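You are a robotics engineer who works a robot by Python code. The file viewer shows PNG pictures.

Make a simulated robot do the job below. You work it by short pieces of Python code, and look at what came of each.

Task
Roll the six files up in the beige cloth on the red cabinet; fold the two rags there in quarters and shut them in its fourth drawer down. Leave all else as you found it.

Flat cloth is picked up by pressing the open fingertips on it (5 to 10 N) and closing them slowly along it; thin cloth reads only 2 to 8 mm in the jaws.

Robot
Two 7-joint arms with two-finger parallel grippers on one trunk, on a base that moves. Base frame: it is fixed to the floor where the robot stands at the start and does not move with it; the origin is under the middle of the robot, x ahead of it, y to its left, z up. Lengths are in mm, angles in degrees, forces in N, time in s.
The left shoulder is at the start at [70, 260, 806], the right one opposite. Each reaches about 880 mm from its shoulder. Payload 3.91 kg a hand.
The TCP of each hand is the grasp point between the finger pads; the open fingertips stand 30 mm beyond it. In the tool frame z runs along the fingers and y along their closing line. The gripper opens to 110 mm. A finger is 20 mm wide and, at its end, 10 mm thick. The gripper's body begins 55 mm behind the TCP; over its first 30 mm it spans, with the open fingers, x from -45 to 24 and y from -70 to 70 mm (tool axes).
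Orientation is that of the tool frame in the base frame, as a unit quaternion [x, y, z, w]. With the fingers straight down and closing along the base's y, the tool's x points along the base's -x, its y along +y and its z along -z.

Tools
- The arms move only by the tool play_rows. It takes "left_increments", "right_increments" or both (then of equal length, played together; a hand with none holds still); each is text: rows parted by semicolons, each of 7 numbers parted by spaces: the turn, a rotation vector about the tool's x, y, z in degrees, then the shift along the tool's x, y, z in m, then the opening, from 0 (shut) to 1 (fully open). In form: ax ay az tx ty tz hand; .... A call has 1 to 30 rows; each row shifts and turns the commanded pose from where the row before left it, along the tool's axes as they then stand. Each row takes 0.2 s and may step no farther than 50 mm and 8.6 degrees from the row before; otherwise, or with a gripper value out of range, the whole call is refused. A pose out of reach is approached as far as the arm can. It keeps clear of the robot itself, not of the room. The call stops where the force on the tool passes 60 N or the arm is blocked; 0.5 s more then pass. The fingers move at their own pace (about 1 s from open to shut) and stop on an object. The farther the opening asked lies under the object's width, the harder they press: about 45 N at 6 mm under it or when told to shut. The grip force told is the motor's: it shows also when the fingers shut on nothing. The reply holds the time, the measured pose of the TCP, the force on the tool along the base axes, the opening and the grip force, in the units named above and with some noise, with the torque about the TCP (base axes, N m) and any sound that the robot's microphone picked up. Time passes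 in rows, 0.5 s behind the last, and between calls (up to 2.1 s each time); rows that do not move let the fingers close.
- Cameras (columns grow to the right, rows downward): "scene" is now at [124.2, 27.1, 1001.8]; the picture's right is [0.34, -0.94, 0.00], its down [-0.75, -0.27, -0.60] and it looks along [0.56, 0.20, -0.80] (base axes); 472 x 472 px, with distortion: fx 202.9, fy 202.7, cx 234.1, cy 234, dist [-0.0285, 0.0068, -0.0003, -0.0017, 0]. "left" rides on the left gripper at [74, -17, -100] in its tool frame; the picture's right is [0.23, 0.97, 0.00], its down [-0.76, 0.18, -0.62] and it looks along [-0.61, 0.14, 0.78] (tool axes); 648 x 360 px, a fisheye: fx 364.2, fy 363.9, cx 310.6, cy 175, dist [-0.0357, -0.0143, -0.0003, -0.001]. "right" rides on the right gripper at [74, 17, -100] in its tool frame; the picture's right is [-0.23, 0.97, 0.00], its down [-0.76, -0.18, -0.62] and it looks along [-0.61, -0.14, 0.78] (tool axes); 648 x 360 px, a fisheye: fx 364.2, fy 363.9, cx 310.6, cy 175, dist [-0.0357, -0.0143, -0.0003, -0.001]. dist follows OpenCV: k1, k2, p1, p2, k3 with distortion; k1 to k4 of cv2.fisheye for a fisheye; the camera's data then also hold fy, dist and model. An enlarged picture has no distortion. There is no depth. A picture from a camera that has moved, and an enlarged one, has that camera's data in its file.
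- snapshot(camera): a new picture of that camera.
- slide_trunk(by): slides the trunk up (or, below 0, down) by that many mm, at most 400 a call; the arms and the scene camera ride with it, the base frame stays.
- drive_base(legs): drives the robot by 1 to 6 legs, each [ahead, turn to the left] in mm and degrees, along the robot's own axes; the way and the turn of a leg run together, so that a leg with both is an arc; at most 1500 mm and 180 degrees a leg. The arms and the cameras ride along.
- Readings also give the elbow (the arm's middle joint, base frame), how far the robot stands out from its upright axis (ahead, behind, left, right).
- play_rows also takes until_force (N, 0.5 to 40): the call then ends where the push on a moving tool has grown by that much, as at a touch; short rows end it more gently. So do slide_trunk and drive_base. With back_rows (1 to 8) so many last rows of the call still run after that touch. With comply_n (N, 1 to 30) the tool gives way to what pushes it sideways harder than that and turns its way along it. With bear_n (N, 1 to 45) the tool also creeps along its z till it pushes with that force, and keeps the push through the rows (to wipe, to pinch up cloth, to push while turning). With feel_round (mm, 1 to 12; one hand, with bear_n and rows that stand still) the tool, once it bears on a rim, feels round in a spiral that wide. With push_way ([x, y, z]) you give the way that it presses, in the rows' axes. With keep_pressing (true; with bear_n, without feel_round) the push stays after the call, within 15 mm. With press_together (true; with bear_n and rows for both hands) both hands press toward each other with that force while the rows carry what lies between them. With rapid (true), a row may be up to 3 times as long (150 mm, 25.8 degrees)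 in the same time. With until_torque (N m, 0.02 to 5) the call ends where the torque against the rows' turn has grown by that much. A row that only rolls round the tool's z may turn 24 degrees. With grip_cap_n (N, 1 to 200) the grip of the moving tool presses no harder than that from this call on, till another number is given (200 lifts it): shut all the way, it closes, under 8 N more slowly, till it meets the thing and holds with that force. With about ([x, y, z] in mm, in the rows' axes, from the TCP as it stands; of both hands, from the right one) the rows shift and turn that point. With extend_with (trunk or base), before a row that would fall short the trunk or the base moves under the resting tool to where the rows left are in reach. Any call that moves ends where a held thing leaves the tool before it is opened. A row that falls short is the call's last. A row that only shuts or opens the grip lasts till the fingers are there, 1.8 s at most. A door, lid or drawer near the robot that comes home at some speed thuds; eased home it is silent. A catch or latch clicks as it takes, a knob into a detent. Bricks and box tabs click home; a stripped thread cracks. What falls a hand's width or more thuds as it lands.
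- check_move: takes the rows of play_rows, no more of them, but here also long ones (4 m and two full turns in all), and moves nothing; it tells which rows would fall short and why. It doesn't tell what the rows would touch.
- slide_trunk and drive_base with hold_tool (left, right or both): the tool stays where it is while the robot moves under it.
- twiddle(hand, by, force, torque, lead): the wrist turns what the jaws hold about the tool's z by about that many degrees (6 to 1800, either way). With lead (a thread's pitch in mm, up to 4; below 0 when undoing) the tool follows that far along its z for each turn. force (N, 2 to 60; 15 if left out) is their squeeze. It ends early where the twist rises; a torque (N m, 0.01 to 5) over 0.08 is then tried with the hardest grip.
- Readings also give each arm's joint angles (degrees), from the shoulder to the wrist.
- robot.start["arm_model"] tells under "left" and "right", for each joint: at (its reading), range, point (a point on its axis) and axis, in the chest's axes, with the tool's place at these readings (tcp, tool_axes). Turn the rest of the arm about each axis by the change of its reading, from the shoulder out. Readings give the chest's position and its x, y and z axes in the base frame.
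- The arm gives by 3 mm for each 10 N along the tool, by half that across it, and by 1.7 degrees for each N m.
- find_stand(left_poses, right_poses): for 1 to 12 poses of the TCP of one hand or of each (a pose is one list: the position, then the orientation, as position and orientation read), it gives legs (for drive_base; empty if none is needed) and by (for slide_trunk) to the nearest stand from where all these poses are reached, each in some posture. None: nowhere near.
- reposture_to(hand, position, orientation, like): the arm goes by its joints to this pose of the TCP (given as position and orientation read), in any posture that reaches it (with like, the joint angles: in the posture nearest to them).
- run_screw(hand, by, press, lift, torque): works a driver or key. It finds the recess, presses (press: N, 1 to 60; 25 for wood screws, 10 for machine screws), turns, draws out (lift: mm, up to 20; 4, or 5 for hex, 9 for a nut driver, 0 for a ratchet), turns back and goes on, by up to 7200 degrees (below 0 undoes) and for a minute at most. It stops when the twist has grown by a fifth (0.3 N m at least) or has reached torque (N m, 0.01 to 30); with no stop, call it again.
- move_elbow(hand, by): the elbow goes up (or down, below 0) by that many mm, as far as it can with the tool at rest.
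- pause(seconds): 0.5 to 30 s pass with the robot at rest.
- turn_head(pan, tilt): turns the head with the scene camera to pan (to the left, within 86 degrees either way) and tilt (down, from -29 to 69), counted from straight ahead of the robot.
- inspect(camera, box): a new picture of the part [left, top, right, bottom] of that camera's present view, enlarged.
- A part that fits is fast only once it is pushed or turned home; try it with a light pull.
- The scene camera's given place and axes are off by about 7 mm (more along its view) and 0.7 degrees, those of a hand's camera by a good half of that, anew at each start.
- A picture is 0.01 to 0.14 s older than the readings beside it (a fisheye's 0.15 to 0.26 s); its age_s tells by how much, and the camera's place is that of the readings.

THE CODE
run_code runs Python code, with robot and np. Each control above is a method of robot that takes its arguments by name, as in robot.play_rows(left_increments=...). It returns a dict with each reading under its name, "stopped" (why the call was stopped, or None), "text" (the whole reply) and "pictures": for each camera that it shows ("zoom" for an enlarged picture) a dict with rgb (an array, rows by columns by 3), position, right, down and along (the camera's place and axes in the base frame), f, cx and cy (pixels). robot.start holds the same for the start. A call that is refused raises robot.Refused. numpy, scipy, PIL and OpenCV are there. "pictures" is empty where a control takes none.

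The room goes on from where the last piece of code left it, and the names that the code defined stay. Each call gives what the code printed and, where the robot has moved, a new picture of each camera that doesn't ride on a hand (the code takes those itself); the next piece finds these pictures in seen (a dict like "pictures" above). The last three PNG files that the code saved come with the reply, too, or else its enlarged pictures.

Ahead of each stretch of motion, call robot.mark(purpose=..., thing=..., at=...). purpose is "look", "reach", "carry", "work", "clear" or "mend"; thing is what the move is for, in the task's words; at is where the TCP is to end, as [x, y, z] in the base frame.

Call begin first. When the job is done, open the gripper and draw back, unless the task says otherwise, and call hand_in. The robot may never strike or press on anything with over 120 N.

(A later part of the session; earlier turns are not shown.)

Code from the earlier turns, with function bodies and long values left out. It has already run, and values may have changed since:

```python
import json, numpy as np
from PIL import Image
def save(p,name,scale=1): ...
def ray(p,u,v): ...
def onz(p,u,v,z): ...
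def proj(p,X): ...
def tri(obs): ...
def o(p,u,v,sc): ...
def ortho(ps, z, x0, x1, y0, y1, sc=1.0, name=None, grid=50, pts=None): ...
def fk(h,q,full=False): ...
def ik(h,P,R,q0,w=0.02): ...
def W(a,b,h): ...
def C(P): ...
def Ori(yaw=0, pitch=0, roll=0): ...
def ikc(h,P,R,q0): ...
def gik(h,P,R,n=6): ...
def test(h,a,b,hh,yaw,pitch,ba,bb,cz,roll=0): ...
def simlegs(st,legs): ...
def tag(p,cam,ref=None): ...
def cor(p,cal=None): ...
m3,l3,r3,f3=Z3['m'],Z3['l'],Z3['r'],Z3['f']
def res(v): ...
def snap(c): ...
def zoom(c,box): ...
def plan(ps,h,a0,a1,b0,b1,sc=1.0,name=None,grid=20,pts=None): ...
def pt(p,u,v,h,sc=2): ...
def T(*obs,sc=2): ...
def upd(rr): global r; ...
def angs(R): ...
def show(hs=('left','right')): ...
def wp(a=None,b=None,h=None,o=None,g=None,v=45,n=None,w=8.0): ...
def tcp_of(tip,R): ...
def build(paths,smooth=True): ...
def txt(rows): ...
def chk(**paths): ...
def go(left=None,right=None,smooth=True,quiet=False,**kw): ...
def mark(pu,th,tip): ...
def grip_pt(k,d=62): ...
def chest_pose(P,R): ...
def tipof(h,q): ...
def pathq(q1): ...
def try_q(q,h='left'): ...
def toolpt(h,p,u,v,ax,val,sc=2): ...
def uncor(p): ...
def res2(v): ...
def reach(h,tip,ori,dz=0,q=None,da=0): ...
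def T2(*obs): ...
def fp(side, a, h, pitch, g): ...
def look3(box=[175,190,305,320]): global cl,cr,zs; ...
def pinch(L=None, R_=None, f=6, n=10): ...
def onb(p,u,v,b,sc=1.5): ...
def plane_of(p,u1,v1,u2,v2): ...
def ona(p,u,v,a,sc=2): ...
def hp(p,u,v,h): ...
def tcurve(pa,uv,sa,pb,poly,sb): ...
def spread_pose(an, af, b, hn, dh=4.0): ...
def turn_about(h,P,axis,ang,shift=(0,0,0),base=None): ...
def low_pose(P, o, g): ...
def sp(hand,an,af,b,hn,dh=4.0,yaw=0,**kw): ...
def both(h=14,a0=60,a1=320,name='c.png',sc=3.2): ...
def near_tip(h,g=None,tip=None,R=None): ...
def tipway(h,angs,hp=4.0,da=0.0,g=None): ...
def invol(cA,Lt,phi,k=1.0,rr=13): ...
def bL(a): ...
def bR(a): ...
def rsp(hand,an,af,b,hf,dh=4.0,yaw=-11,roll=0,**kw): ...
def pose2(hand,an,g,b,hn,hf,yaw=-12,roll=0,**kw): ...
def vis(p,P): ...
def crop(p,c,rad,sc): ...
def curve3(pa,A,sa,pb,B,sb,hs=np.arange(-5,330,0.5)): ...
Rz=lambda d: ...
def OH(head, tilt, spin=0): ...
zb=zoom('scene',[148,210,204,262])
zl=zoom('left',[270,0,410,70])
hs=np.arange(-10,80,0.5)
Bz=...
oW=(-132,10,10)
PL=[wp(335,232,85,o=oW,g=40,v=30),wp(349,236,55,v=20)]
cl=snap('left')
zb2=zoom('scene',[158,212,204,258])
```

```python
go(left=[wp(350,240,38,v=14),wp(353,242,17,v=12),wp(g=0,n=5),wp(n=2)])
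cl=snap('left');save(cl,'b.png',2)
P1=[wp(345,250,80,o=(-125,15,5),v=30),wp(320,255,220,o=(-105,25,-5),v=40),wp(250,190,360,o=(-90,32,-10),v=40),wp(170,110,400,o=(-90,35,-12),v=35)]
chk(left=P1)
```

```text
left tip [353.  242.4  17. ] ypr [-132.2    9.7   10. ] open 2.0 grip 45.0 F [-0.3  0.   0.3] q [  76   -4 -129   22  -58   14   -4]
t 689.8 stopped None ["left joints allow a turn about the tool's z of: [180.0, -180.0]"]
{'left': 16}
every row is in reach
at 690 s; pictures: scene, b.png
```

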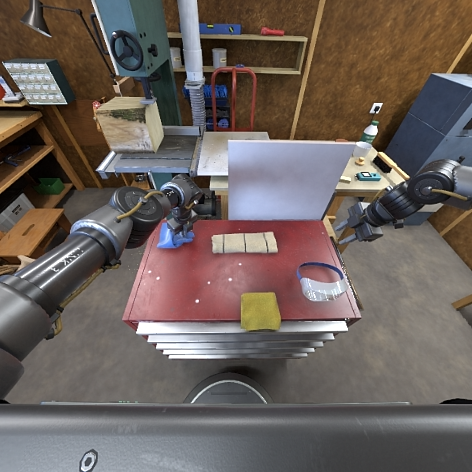

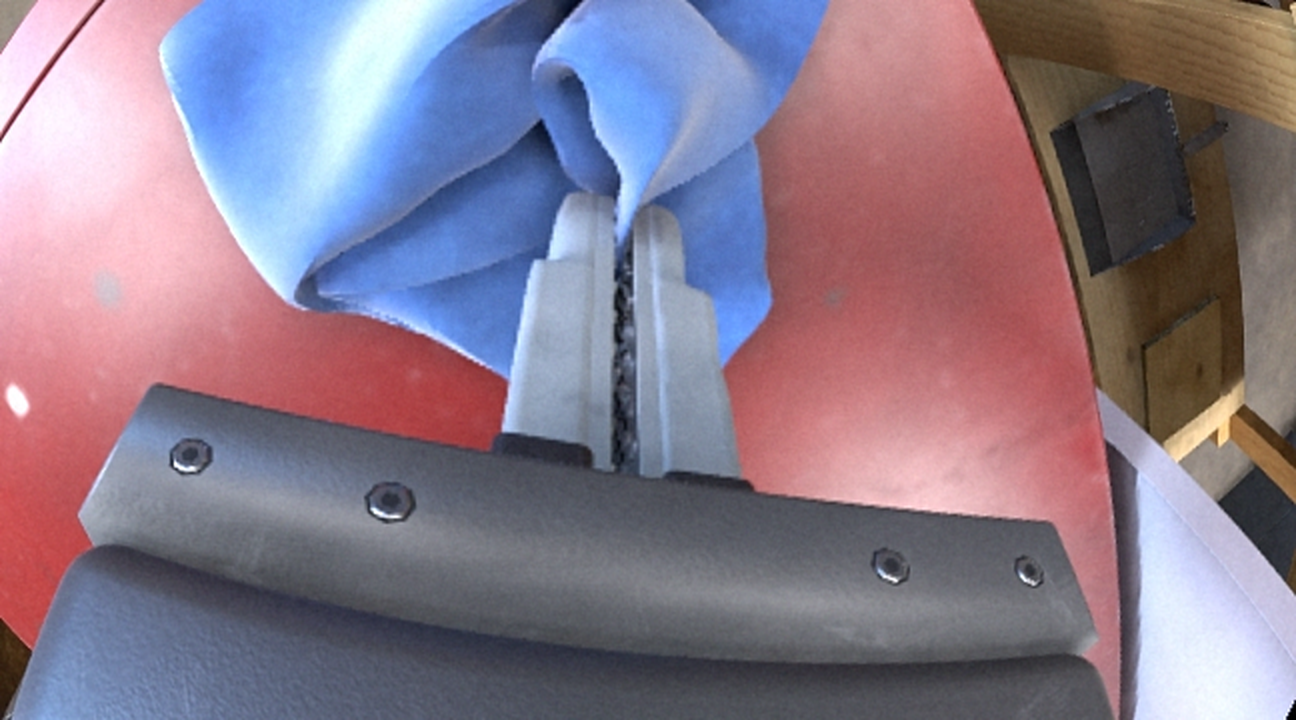

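```python
mark('carry','blue rag',(170,110,400))
PR=[wp(225,-300,175,o=(98,17,25),v=30),wp(190,-210,200,o=(95,20,50),v=40),wp(150,-120,215,o=(92,24,72),v=40),wp(125,-50,220,o=(90,28,85),g=36,v=35)]
chk(left=P1,right=PR);go(left=P1,right=PR)
z2=zoom('scene',[130,150,280,300]);z2=zoom('scene',[130,150,280,300]);save(z2,'a.png',2)
cl=snap('left');cr=snap('right')
Image.fromarray(np.vstack([cl['rgb'],cr['rgb']])).resize((972,1080),Image.LANCZOS).save('b.png')
```

```text
{'left': 16, 'right': 16}
every row is in reach
left tip [168.2 109.3 400.4] ypr [-90.1  35.  -12.2] open 1.8 grip 45.1 F [-0.1  0.  -0.2] q [ 127   18 -103  128  -70  -10  114]
right tip [123.4 -51.2 220.1] ypr [90.5 27.7 85.5] open 36.8 grip 0.0 F [-1.6  1.2  1. ] q [ 52  54 -99 122  22  -2  48]
t 694.0 stopped None ["left joints allow a turn about the tool's z of: [280.0, -50.0]", "right joints allow a turn about the tool's z of: [120.0, -220.0]"]
at 694 s; pictures: scene, a.png, b.png
```

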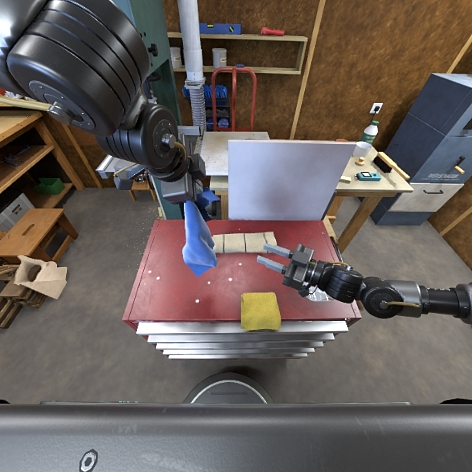

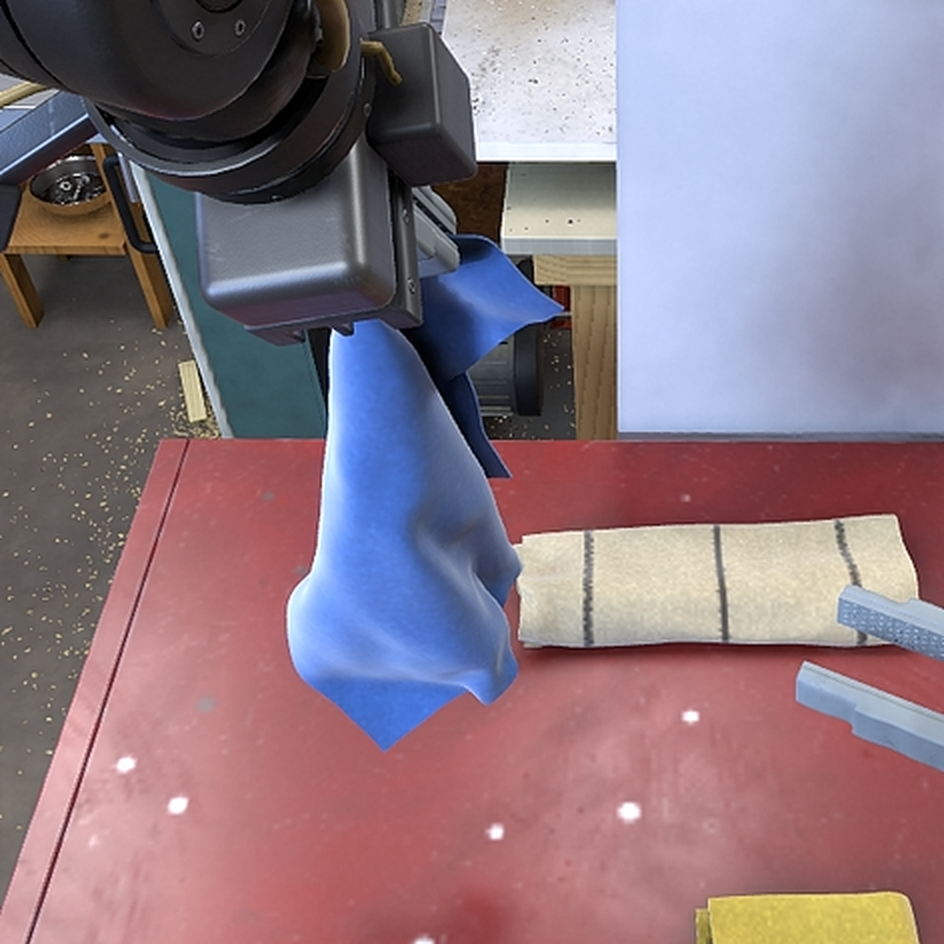

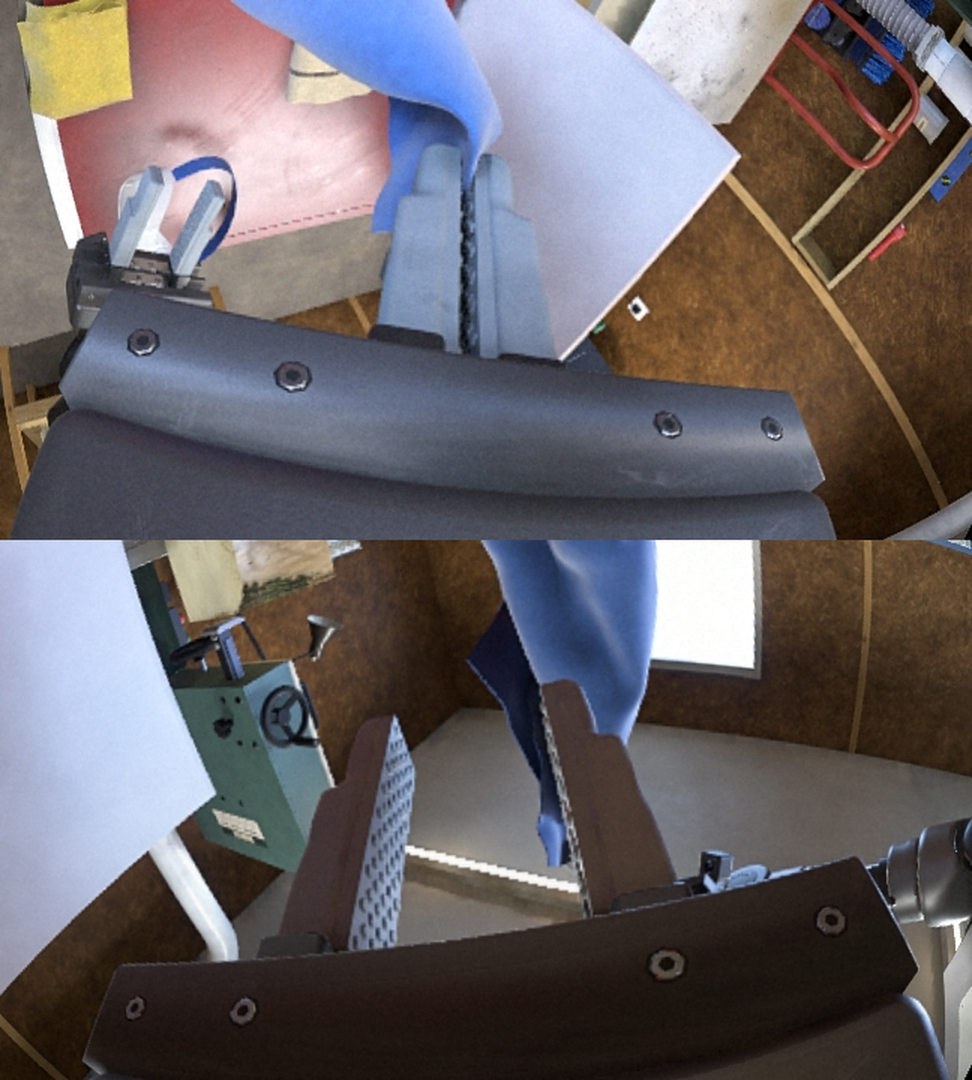

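```python
z2=zoom('scene',[175,180,245,260]);save(z2,'a.png',2)
zr=zoom('right',[290,0,450,230]);save(zr,'b.png',1.5)
```

```text
at 697 s; pictures: a.png, b.png
```

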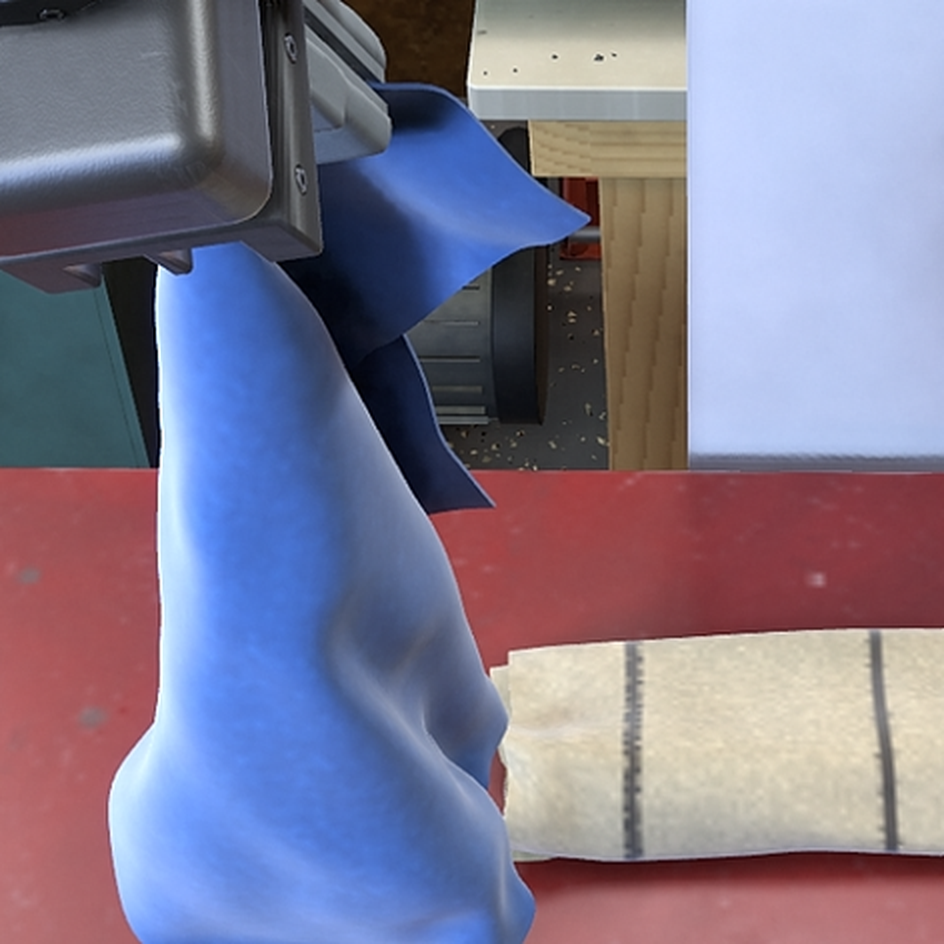

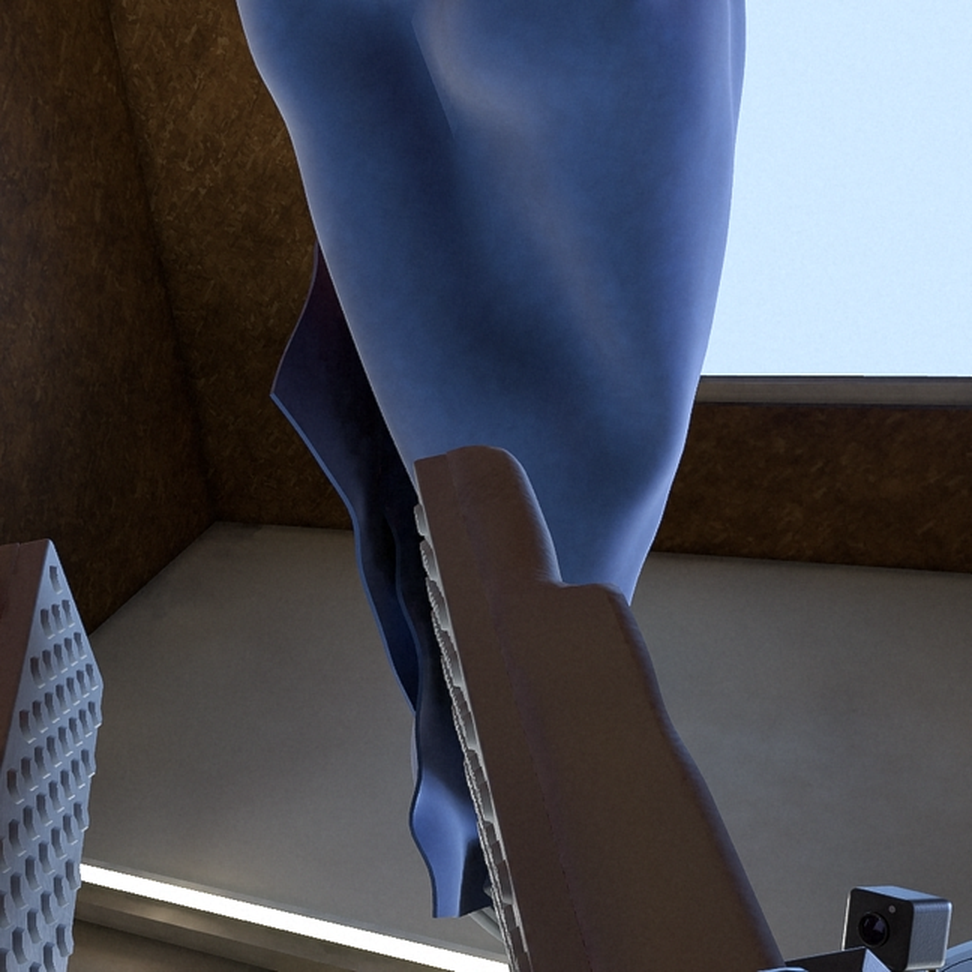

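```python
print('F',T2((z2,589,217,2),(zr,433,917,1.5)),T2((z2,589,217,2),(cl,372,231,1.5)))
print('X',T2((z2,494,506,2),(zr,272,397,1.5)))
hs=np.arange(150,420,0.5)
_=curve3(z2,[(465,470),(437,420),(420,370),(405,335)],2,zr,[(272,397),(310,455),(350,510),(360,570),(385,645),(415,710)],1.5,hs)
_=curve3(z2,[(460,509),(430,513)],2,zr,[(272,397),(295,340),(315,275),(320,240)],1.5,hs)
print('F edges')
_=curve3(z2,[(550,243),(510,252),(470,283),(410,330),(365,358)],2,zr,[(433,917),(428,875),(412,830),(417,770),(415,710),(418,650),(398,590),(395,520),(383,470)],1.5,hs)
_=curve3(z2,[(530,177),(470,112),(430,86)],2,zr,[(433,917),(460,915),(490,908)],1.5,hs)
```

```text
F ([162.8, 61.9, 376.3], [0.0, 0.0]) ([166.3, 62.0, 374.4], [0.7, 0.7])
X ([198.2, 91.1, 256.0], [1.3, 1.3])
(465, 470) [[203.0, 99.0, 262.0]]
(437, 420) [[190.0, 102.0, 292.0]]
(420, 370) [[191.0, 105.0, 306.0]]
(405, 335) [[191.0, 107.0, 318.0]]
(460, 509) [[199.0, 101.0, 252.0]]
(430, 513) [[201.0, 109.0, 249.0]]
F edges
(550, 243) [[168.0, 71.0, 365.0]]
(510, 252) [[173.0, 80.0, 358.0]]
(470, 283) [[175.0, 89.0, 348.0]]
(410, 330) [[179.0, 104.0, 330.0]]
(365, 358) [[187.0, 116.0, 314.0]]
(530, 177) [[163.0, 73.0, 386.0]]
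(470, 112) [[169.0, 85.0, 397.0]]
(430, 86) [[169.0, 92.0, 403.0]]
at 697 s; pictures: none, as the robot has not moved
```

```python
mark('reach','blue rag',(200,109,262))
oX=OH(80,80,180)
PR=[wp(175,10,255,o=oX,g=32,v=35),wp(192,62,270,v=25)]
chk(right=PR);go(right=PR)
z2=zoom('scene',[185,195,245,255]);save(z2,'a.png',2)
cr=snap('right');save(cr,'b.png',2)
```

```text
{'right': 6}
every row is in reach
right tip [193.6  64.  269.1] ypr [88.  10.  79.7] open 30.8 grip 0.0 F [-1.6  1.1  1. ] q [ 71  36 -96 104   0   8  69]
t 698.4 stopped None ["right joints allow a turn about the tool's z of: [110.0, -250.0]"]
at 699 s; pictures: scene, a.png, b.png
```

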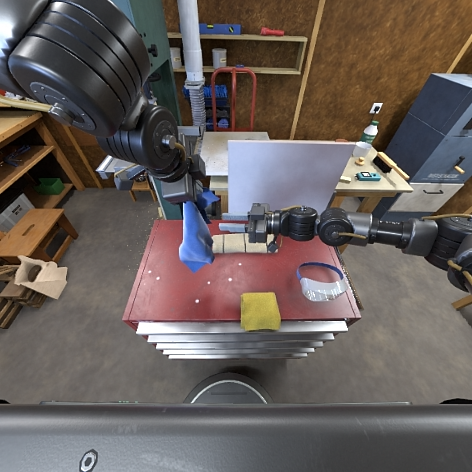

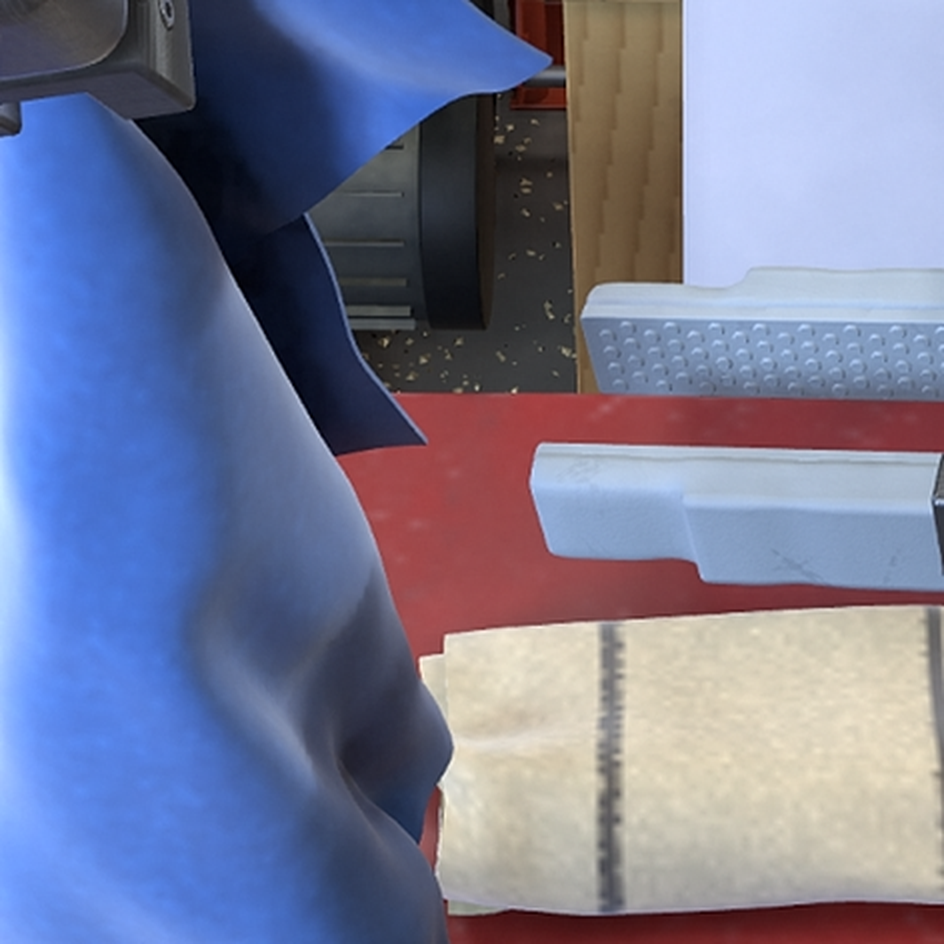

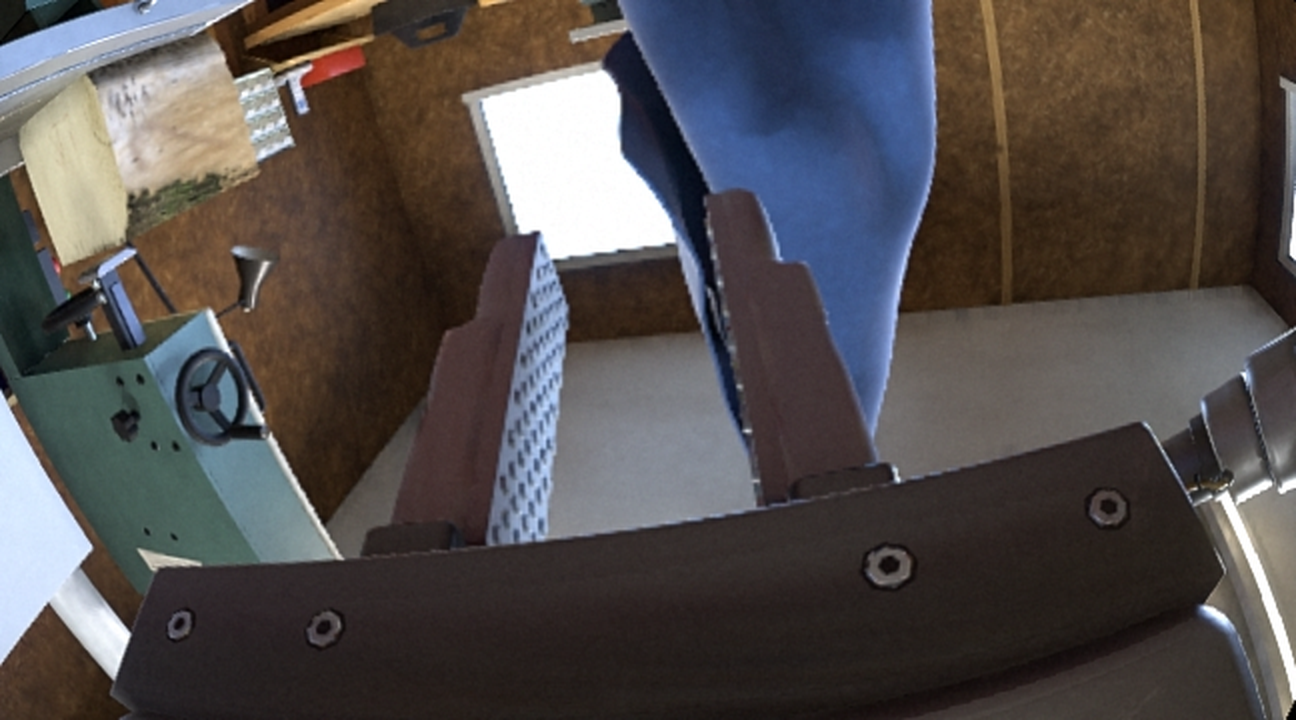

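```python
X_,e=T2((z2,427,444,2),(cr,623,152,2));print(X_,e)
go(right=[wp(X_[0]+1,X_[1]-8,X_[2]+11,g=24,v=14),wp(X_[0]+5,X_[1]+21,X_[2]+6,v=12)])
z2=zoom('scene',[185,195,245,255]);save(z2,'a.png',2)
cr=snap('right');save(cr,'b.png',2)
```

```text
[197.4, 91.9, 254.7] [0.2, 0.2]
right tip [202.  112.5 260.5] ypr [88.  10.1 79.8] open 23.8 grip 0.0 F [-1.4  0.9  1. ] q [ 70  29 -95  99  -1   6  69]
t 701.6 stopped None ["right joints allow a turn about the tool's z of: [110.0, -260.0]"]
at 702 s; pictures: scene, a.png, b.png
```

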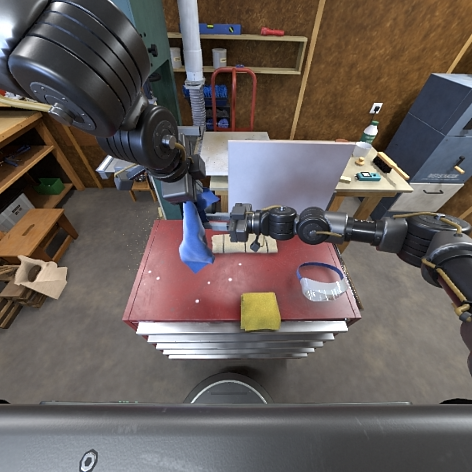

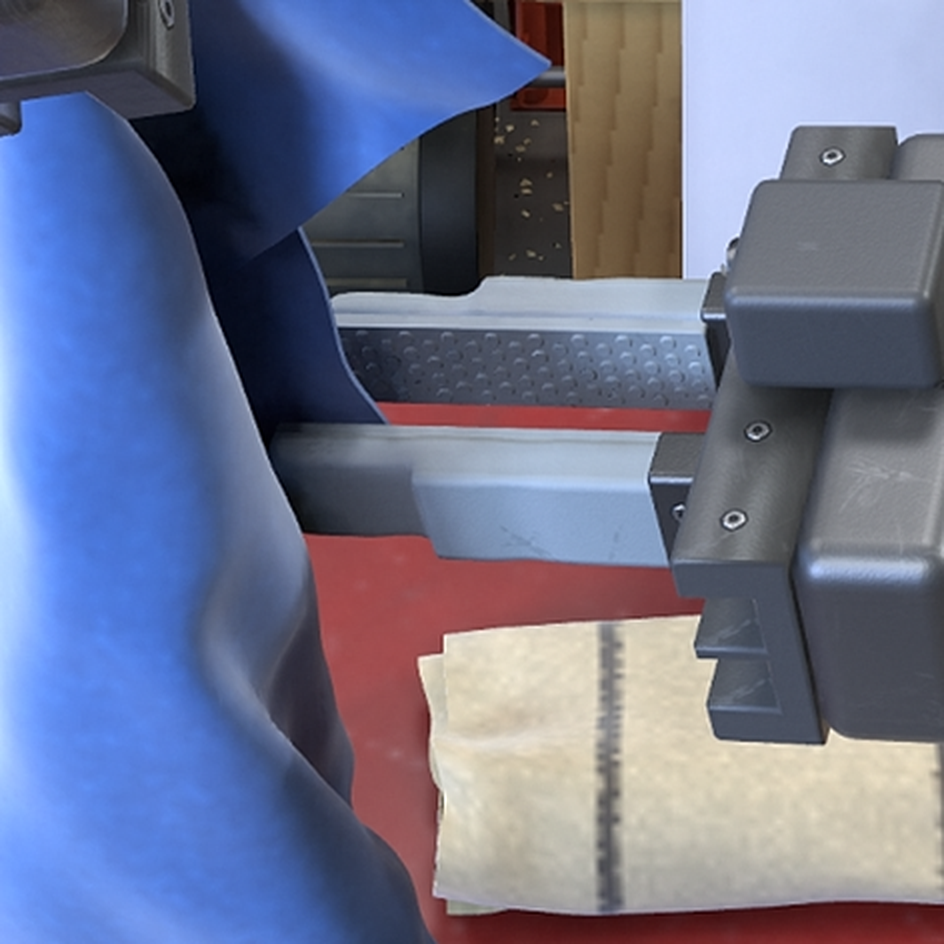

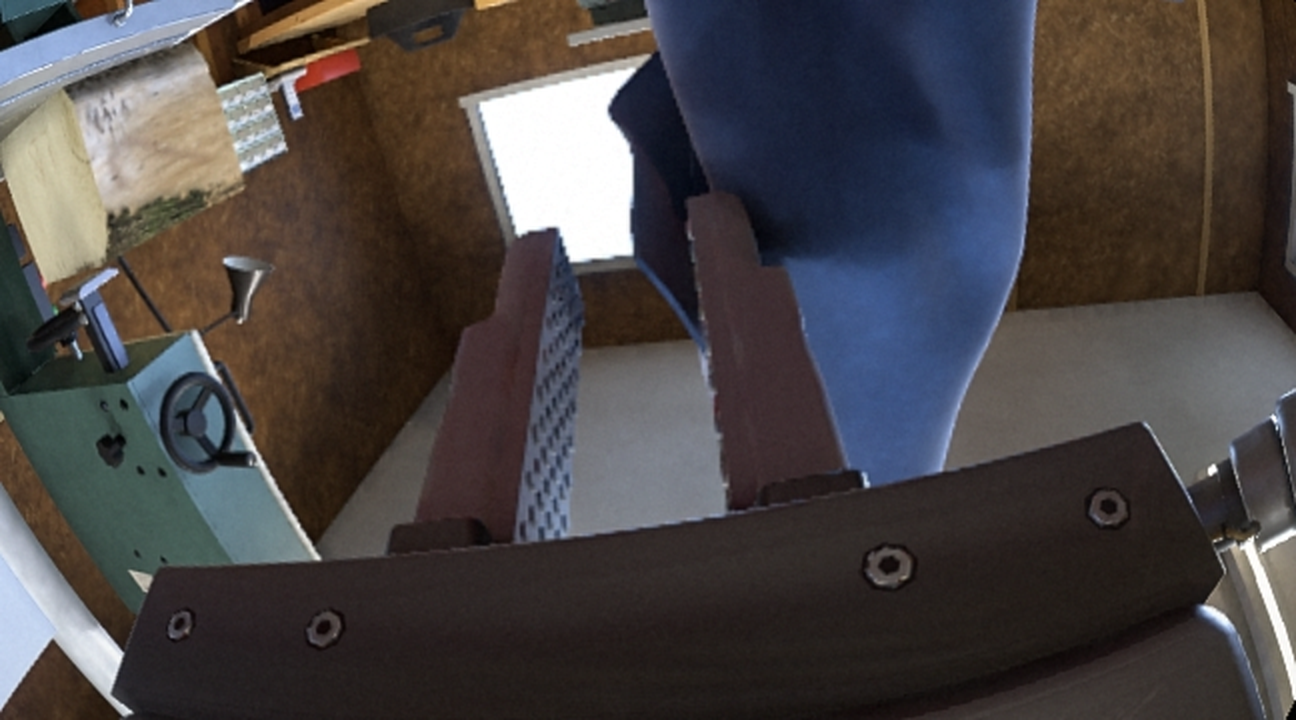

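```python
go(right=[wp(201.5,116,260,g=0,n=4),wp(n=2)])
z2=zoom('scene',[185,195,245,255]);save(z2,'a.png',2)
cr=snap('right');save(cr,'b.png',2)
```

```text
right tip [201.6 115.7 260. ] ypr [88.1 10.  79.9] open 1.8 grip 45.1 F [-1.4  1.   0.9] q [ 70  28 -95  99  -1   6  69]
t 704.0 stopped None ["right joints allow a turn about the tool's z of: [120.0, -260.0]"]
at 704 s; pictures: scene, a.png, b.png
```

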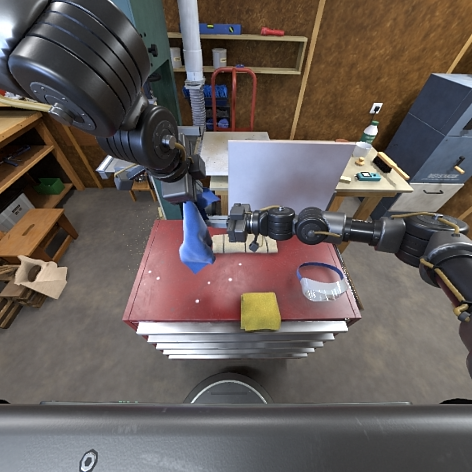

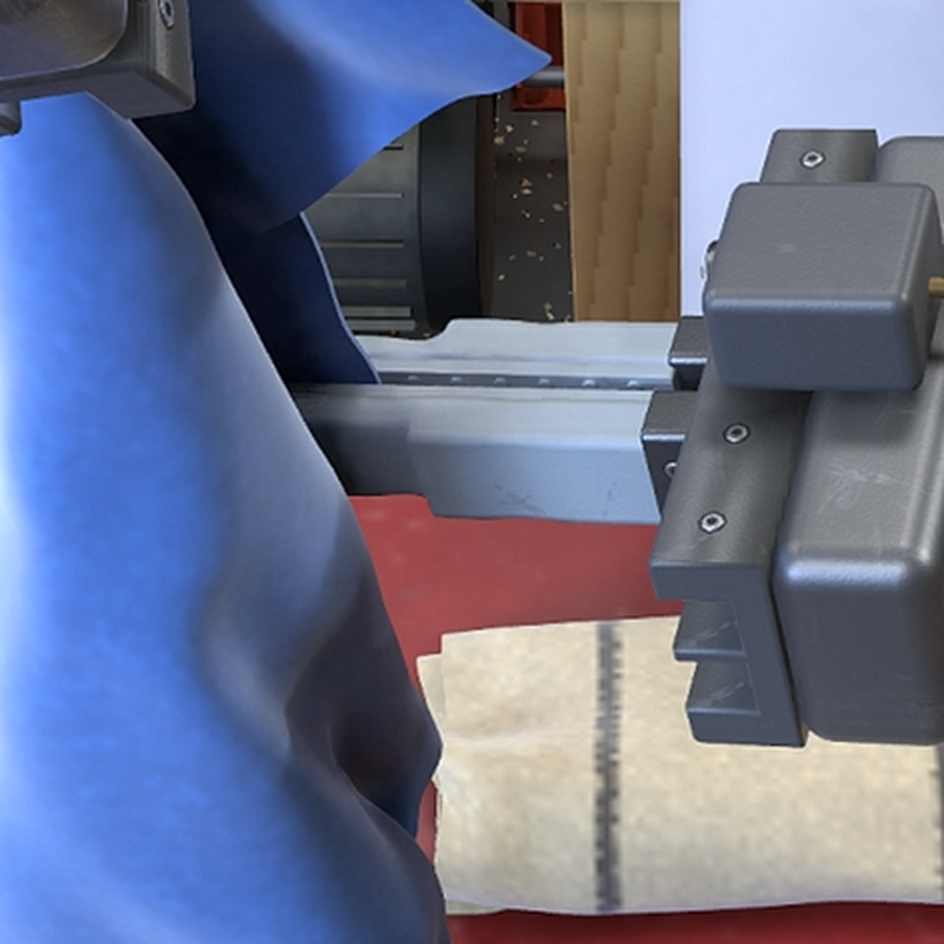

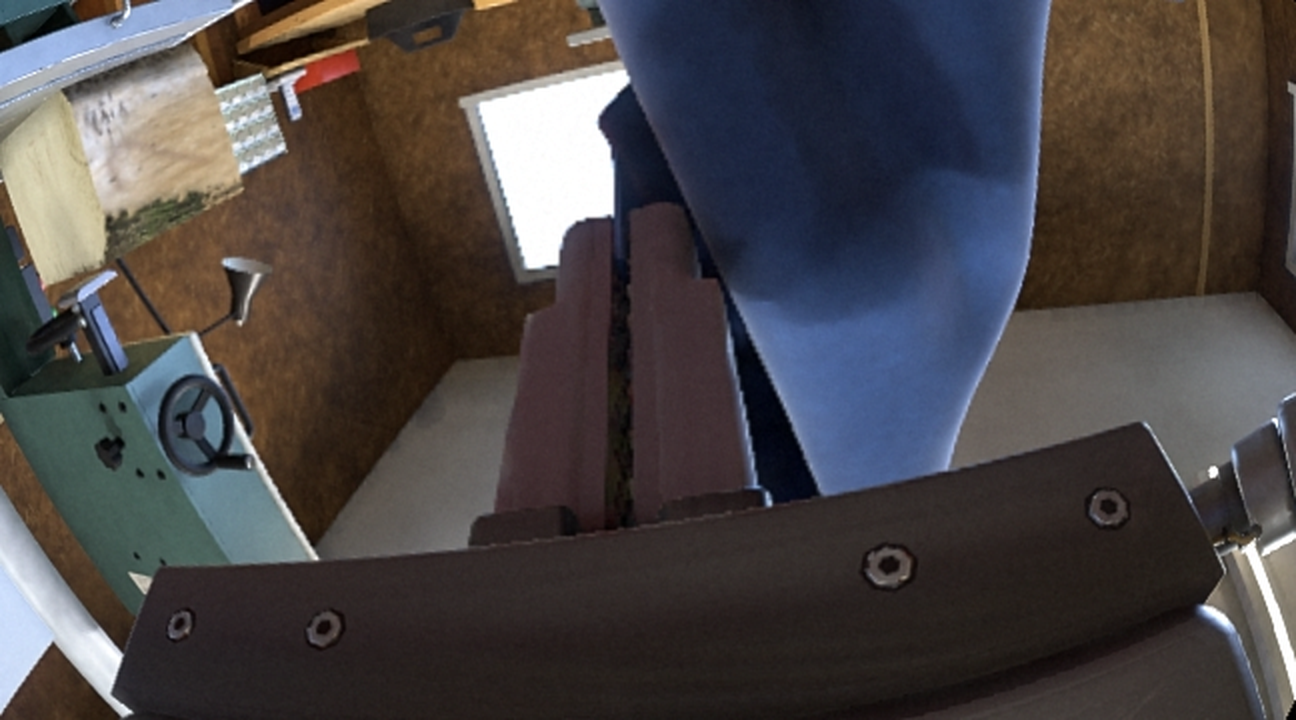

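```python
mark('work','blue rag',(130,225,320))
PL=[wp(160,140,385,o=(-135,28,-12),v=30),wp(150,180,355,o=(-200,18,-12),v=30),wp(130,225,320,o=(90,12,-10),v=30)]
PR=[wp(200,85,275,o=(90,12,62),v=30),wp(170,72,300,o=(90,14,35),v=30),wp(130,85,320,o=(90,12,8),v=30)]
chk(left=PL,right=PR)
```

```text
{'left': 24, 'right': 24}
every row is in reach
at 704 s; pictures: scene
```

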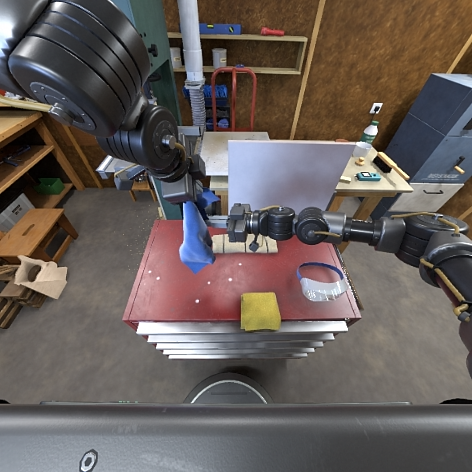

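```python
go(left=PL,right=PR)
z2=zoom('scene',[120,170,260,310]);z2=zoom('scene',[120,170,260,310]);save(z2,'a.png',2)
cl=snap('left');cr=snap('right')
Image.fromarray(np.vstack([cl['rgb'],cr['rgb']])).resize((972,1080),Image.LANCZOS).save('b.png')
```

```text
left tip [129.9 225.6 319.2] ypr [ 89.9  12.  -10.1] open 1.8 grip 44.9 F [-0.2 -0.1 -0.3] q [ 121   37 -110  127  -64    7  -89]
right tip [129.7  84.9 320. ] ypr [89.8 11.8  7.7] open 1.8 grip 44.9 F [-1.   1.3  0. ] q [ 118   -2 -103  104  -65   10  110]
t 709.5 stopped None ["left joints allow a turn about the tool's z of: [80.0, -260.0]", "right joints allow a turn about the tool's z of: [60.0, -290.0]"]
at 710 s; pictures: scene, a.png, b.png
```

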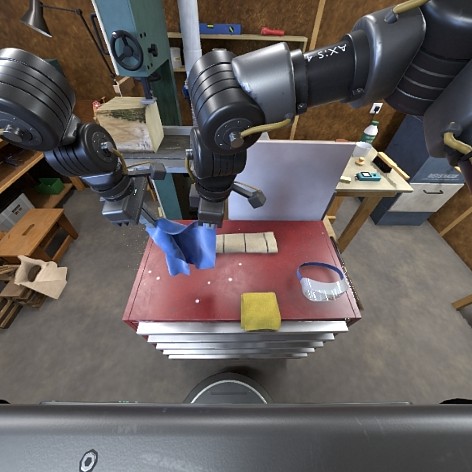

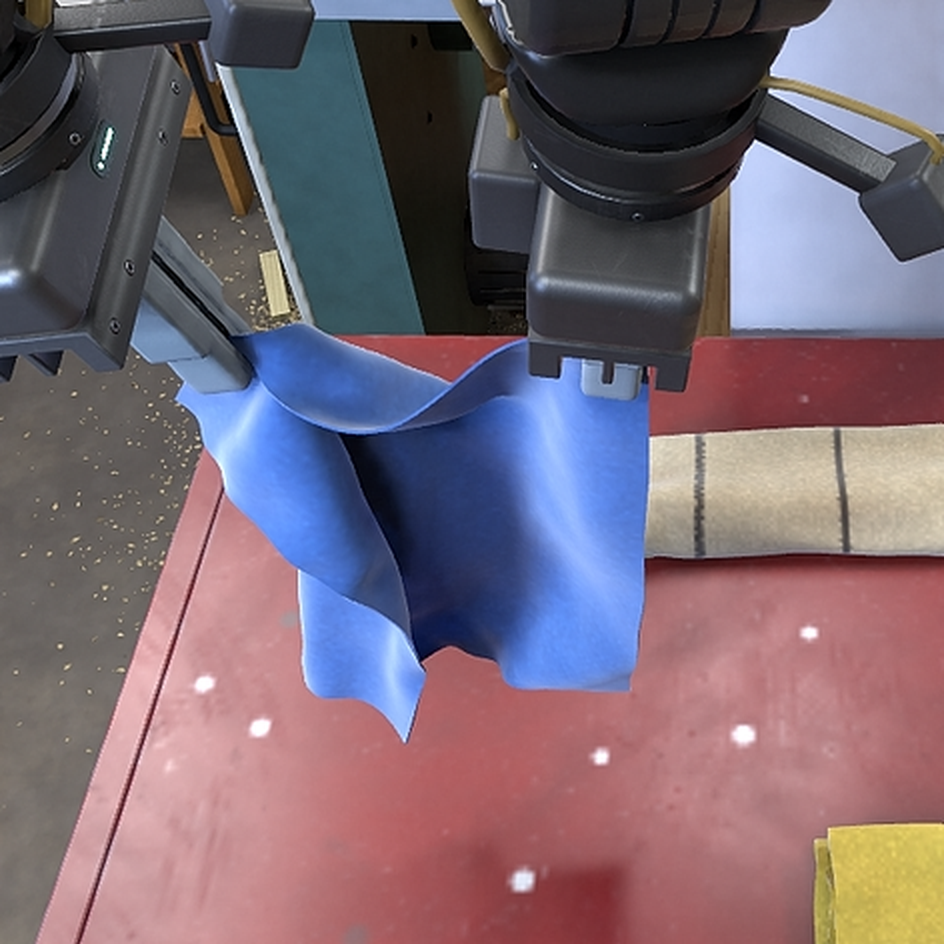

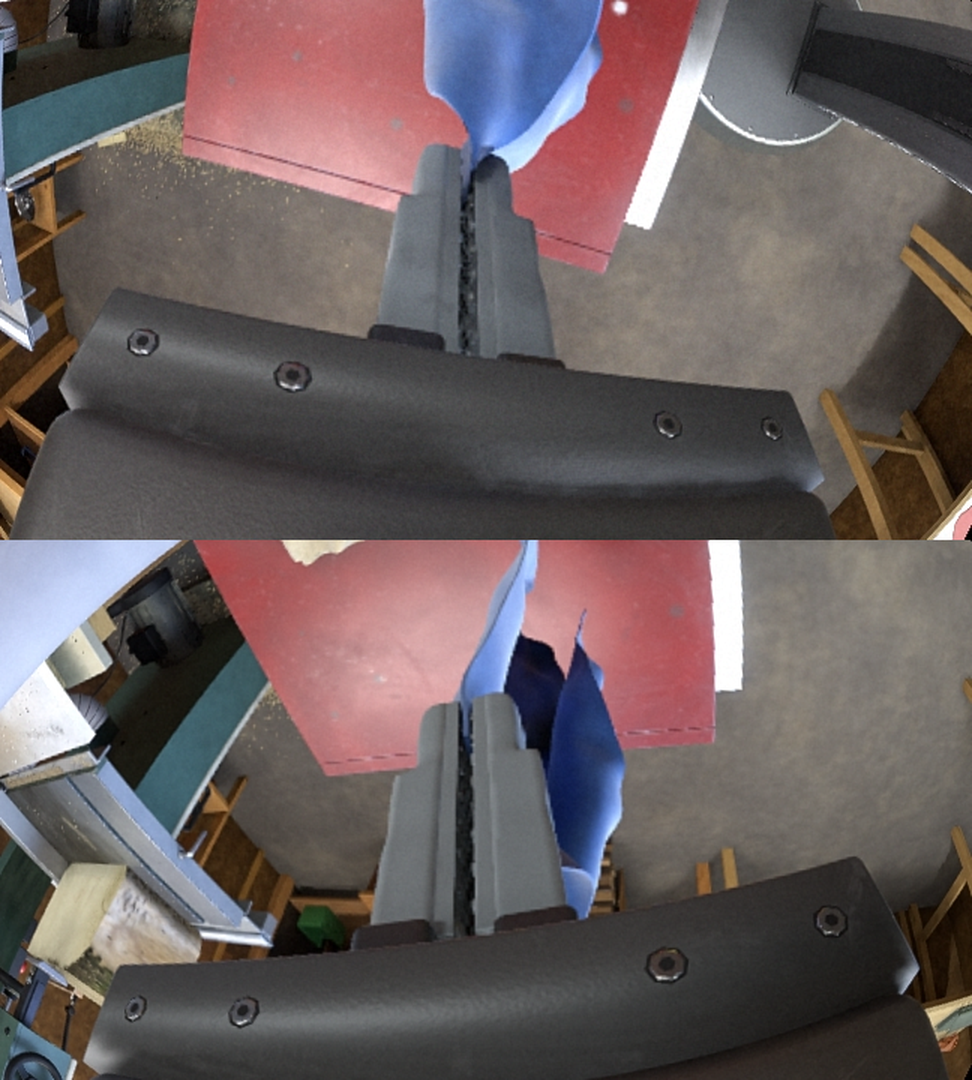

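```python
go(left=[wp(n=2),wp(130,268,319,v=10)],grip_cap_n=1.5)
z2=zoom('scene',[105,170,245,310]);save(z2,'a.png',2)
z3=zoom('scene',[115,195,175,255]);save(z3,'c.png',2)
cl=snap('left');save(cl,'b.png',1.5)
```

```text
left tip [129.9 268.  319.2] ypr [ 90.1  11.9 -10.3] open 2.2 grip 3.0 F [-0.1 -2.3 -0.1] q [ 123   44 -113  127  -64    8  -96]
t 713.7 stopped None ["left joints allow a turn about the tool's z of: [70.0, -260.0]"]
at 714 s; pictures: scene, a.png, c.png, b.png
```

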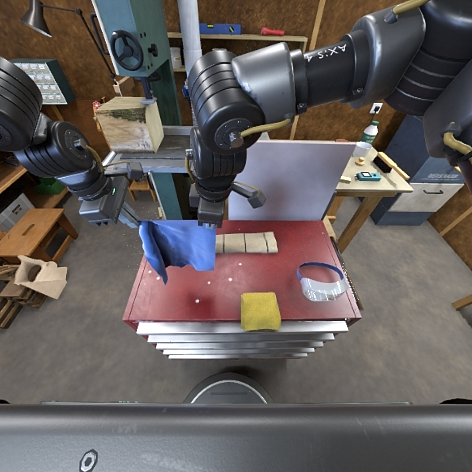

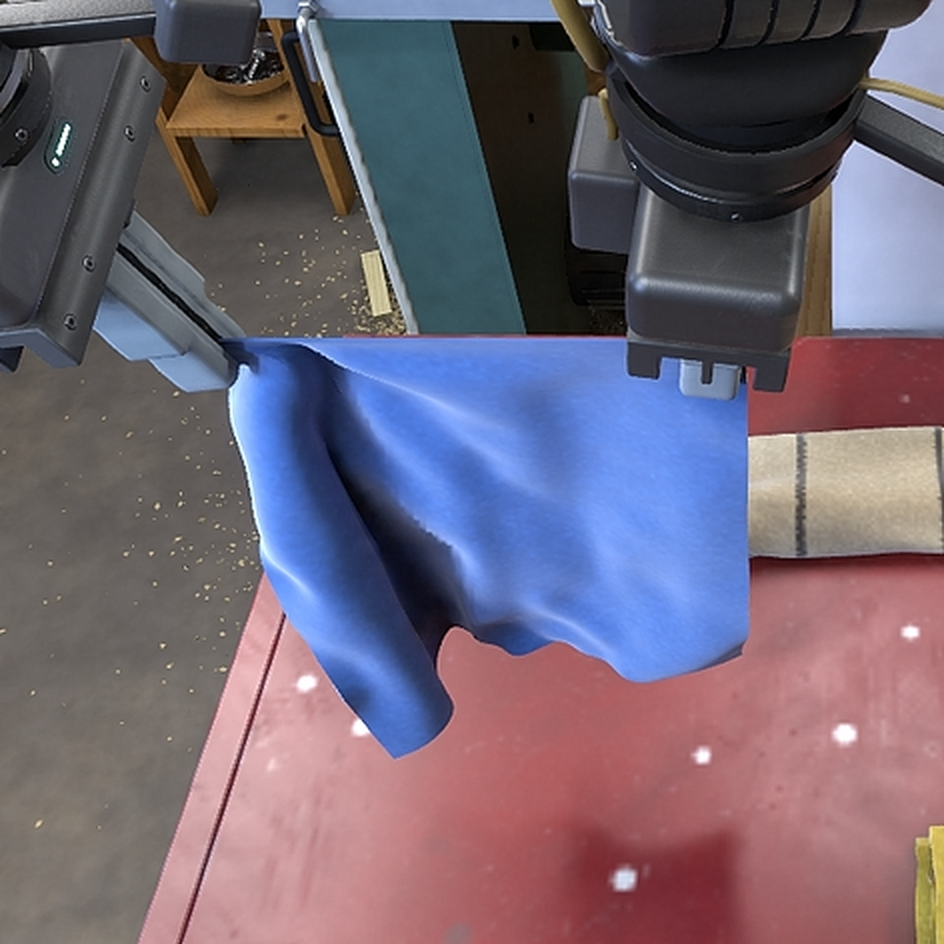

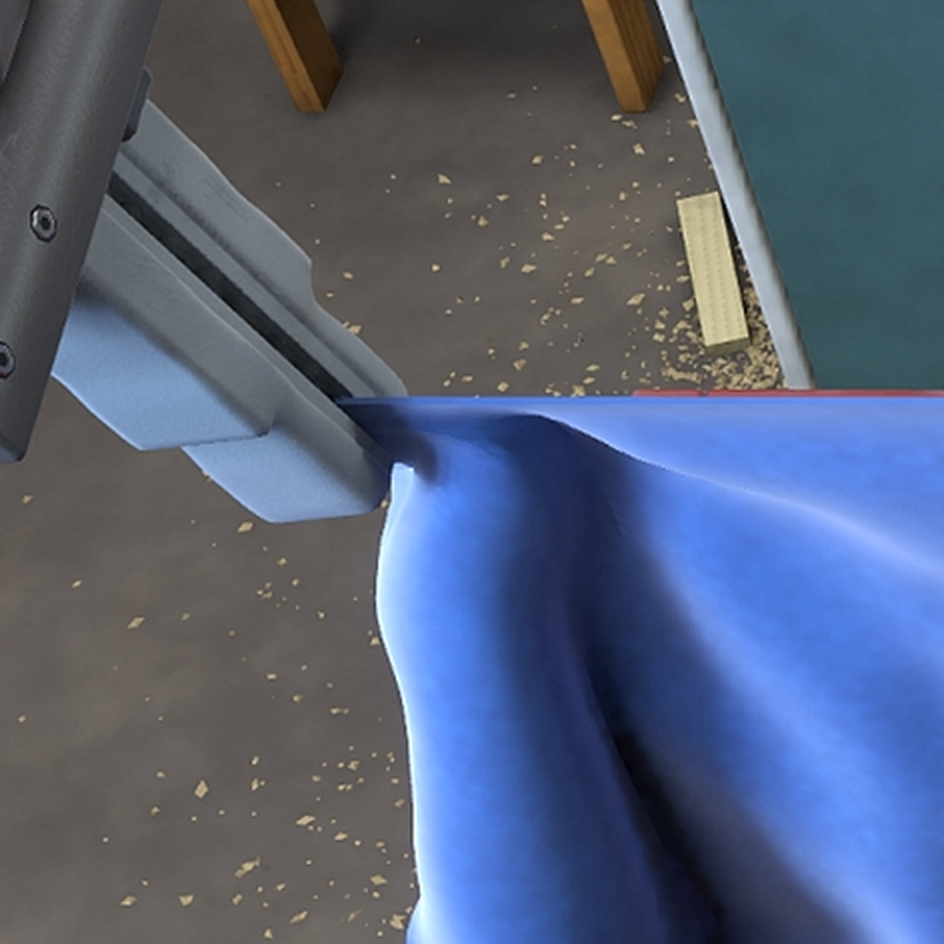

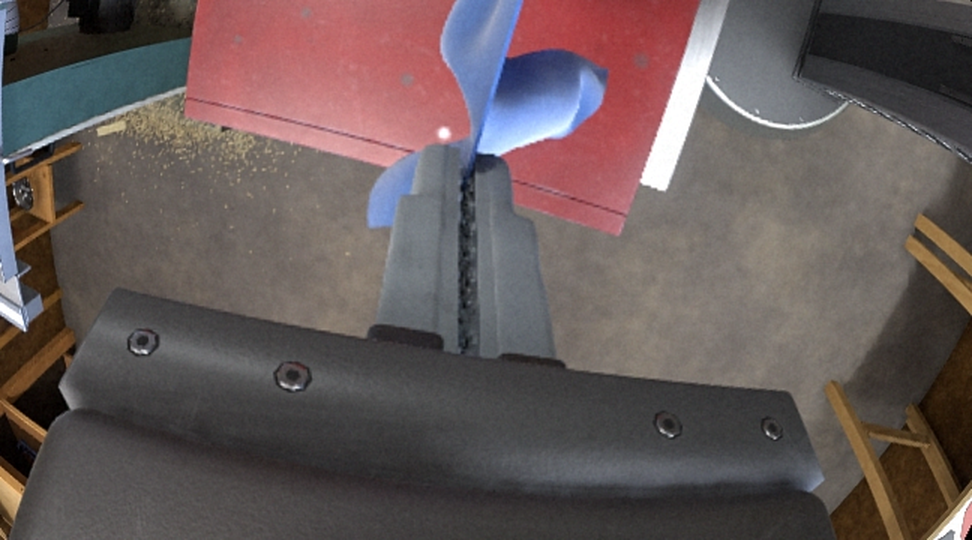

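```python
go(left=[wp(130,286,319,v=6)])
z3=zoom('scene',[108,195,168,255]);save(z3,'a.png',2)
zl=zoom('left',[220,40,400,200]);save(zl,'b.png',1.5)
```

```text
left tip [130.5 285.4 319.5] ypr [ 90.   11.9 -10.4] open 2.2 grip 2.8 F [-0.2 -3.6  0.2] q [ 123   47 -113  127  -65    9  -99]
t 717.6 stopped None ["left joints allow a turn about the tool's z of: [70.0, -270.0]"]
at 718 s; pictures: scene, a.png, b.png
```

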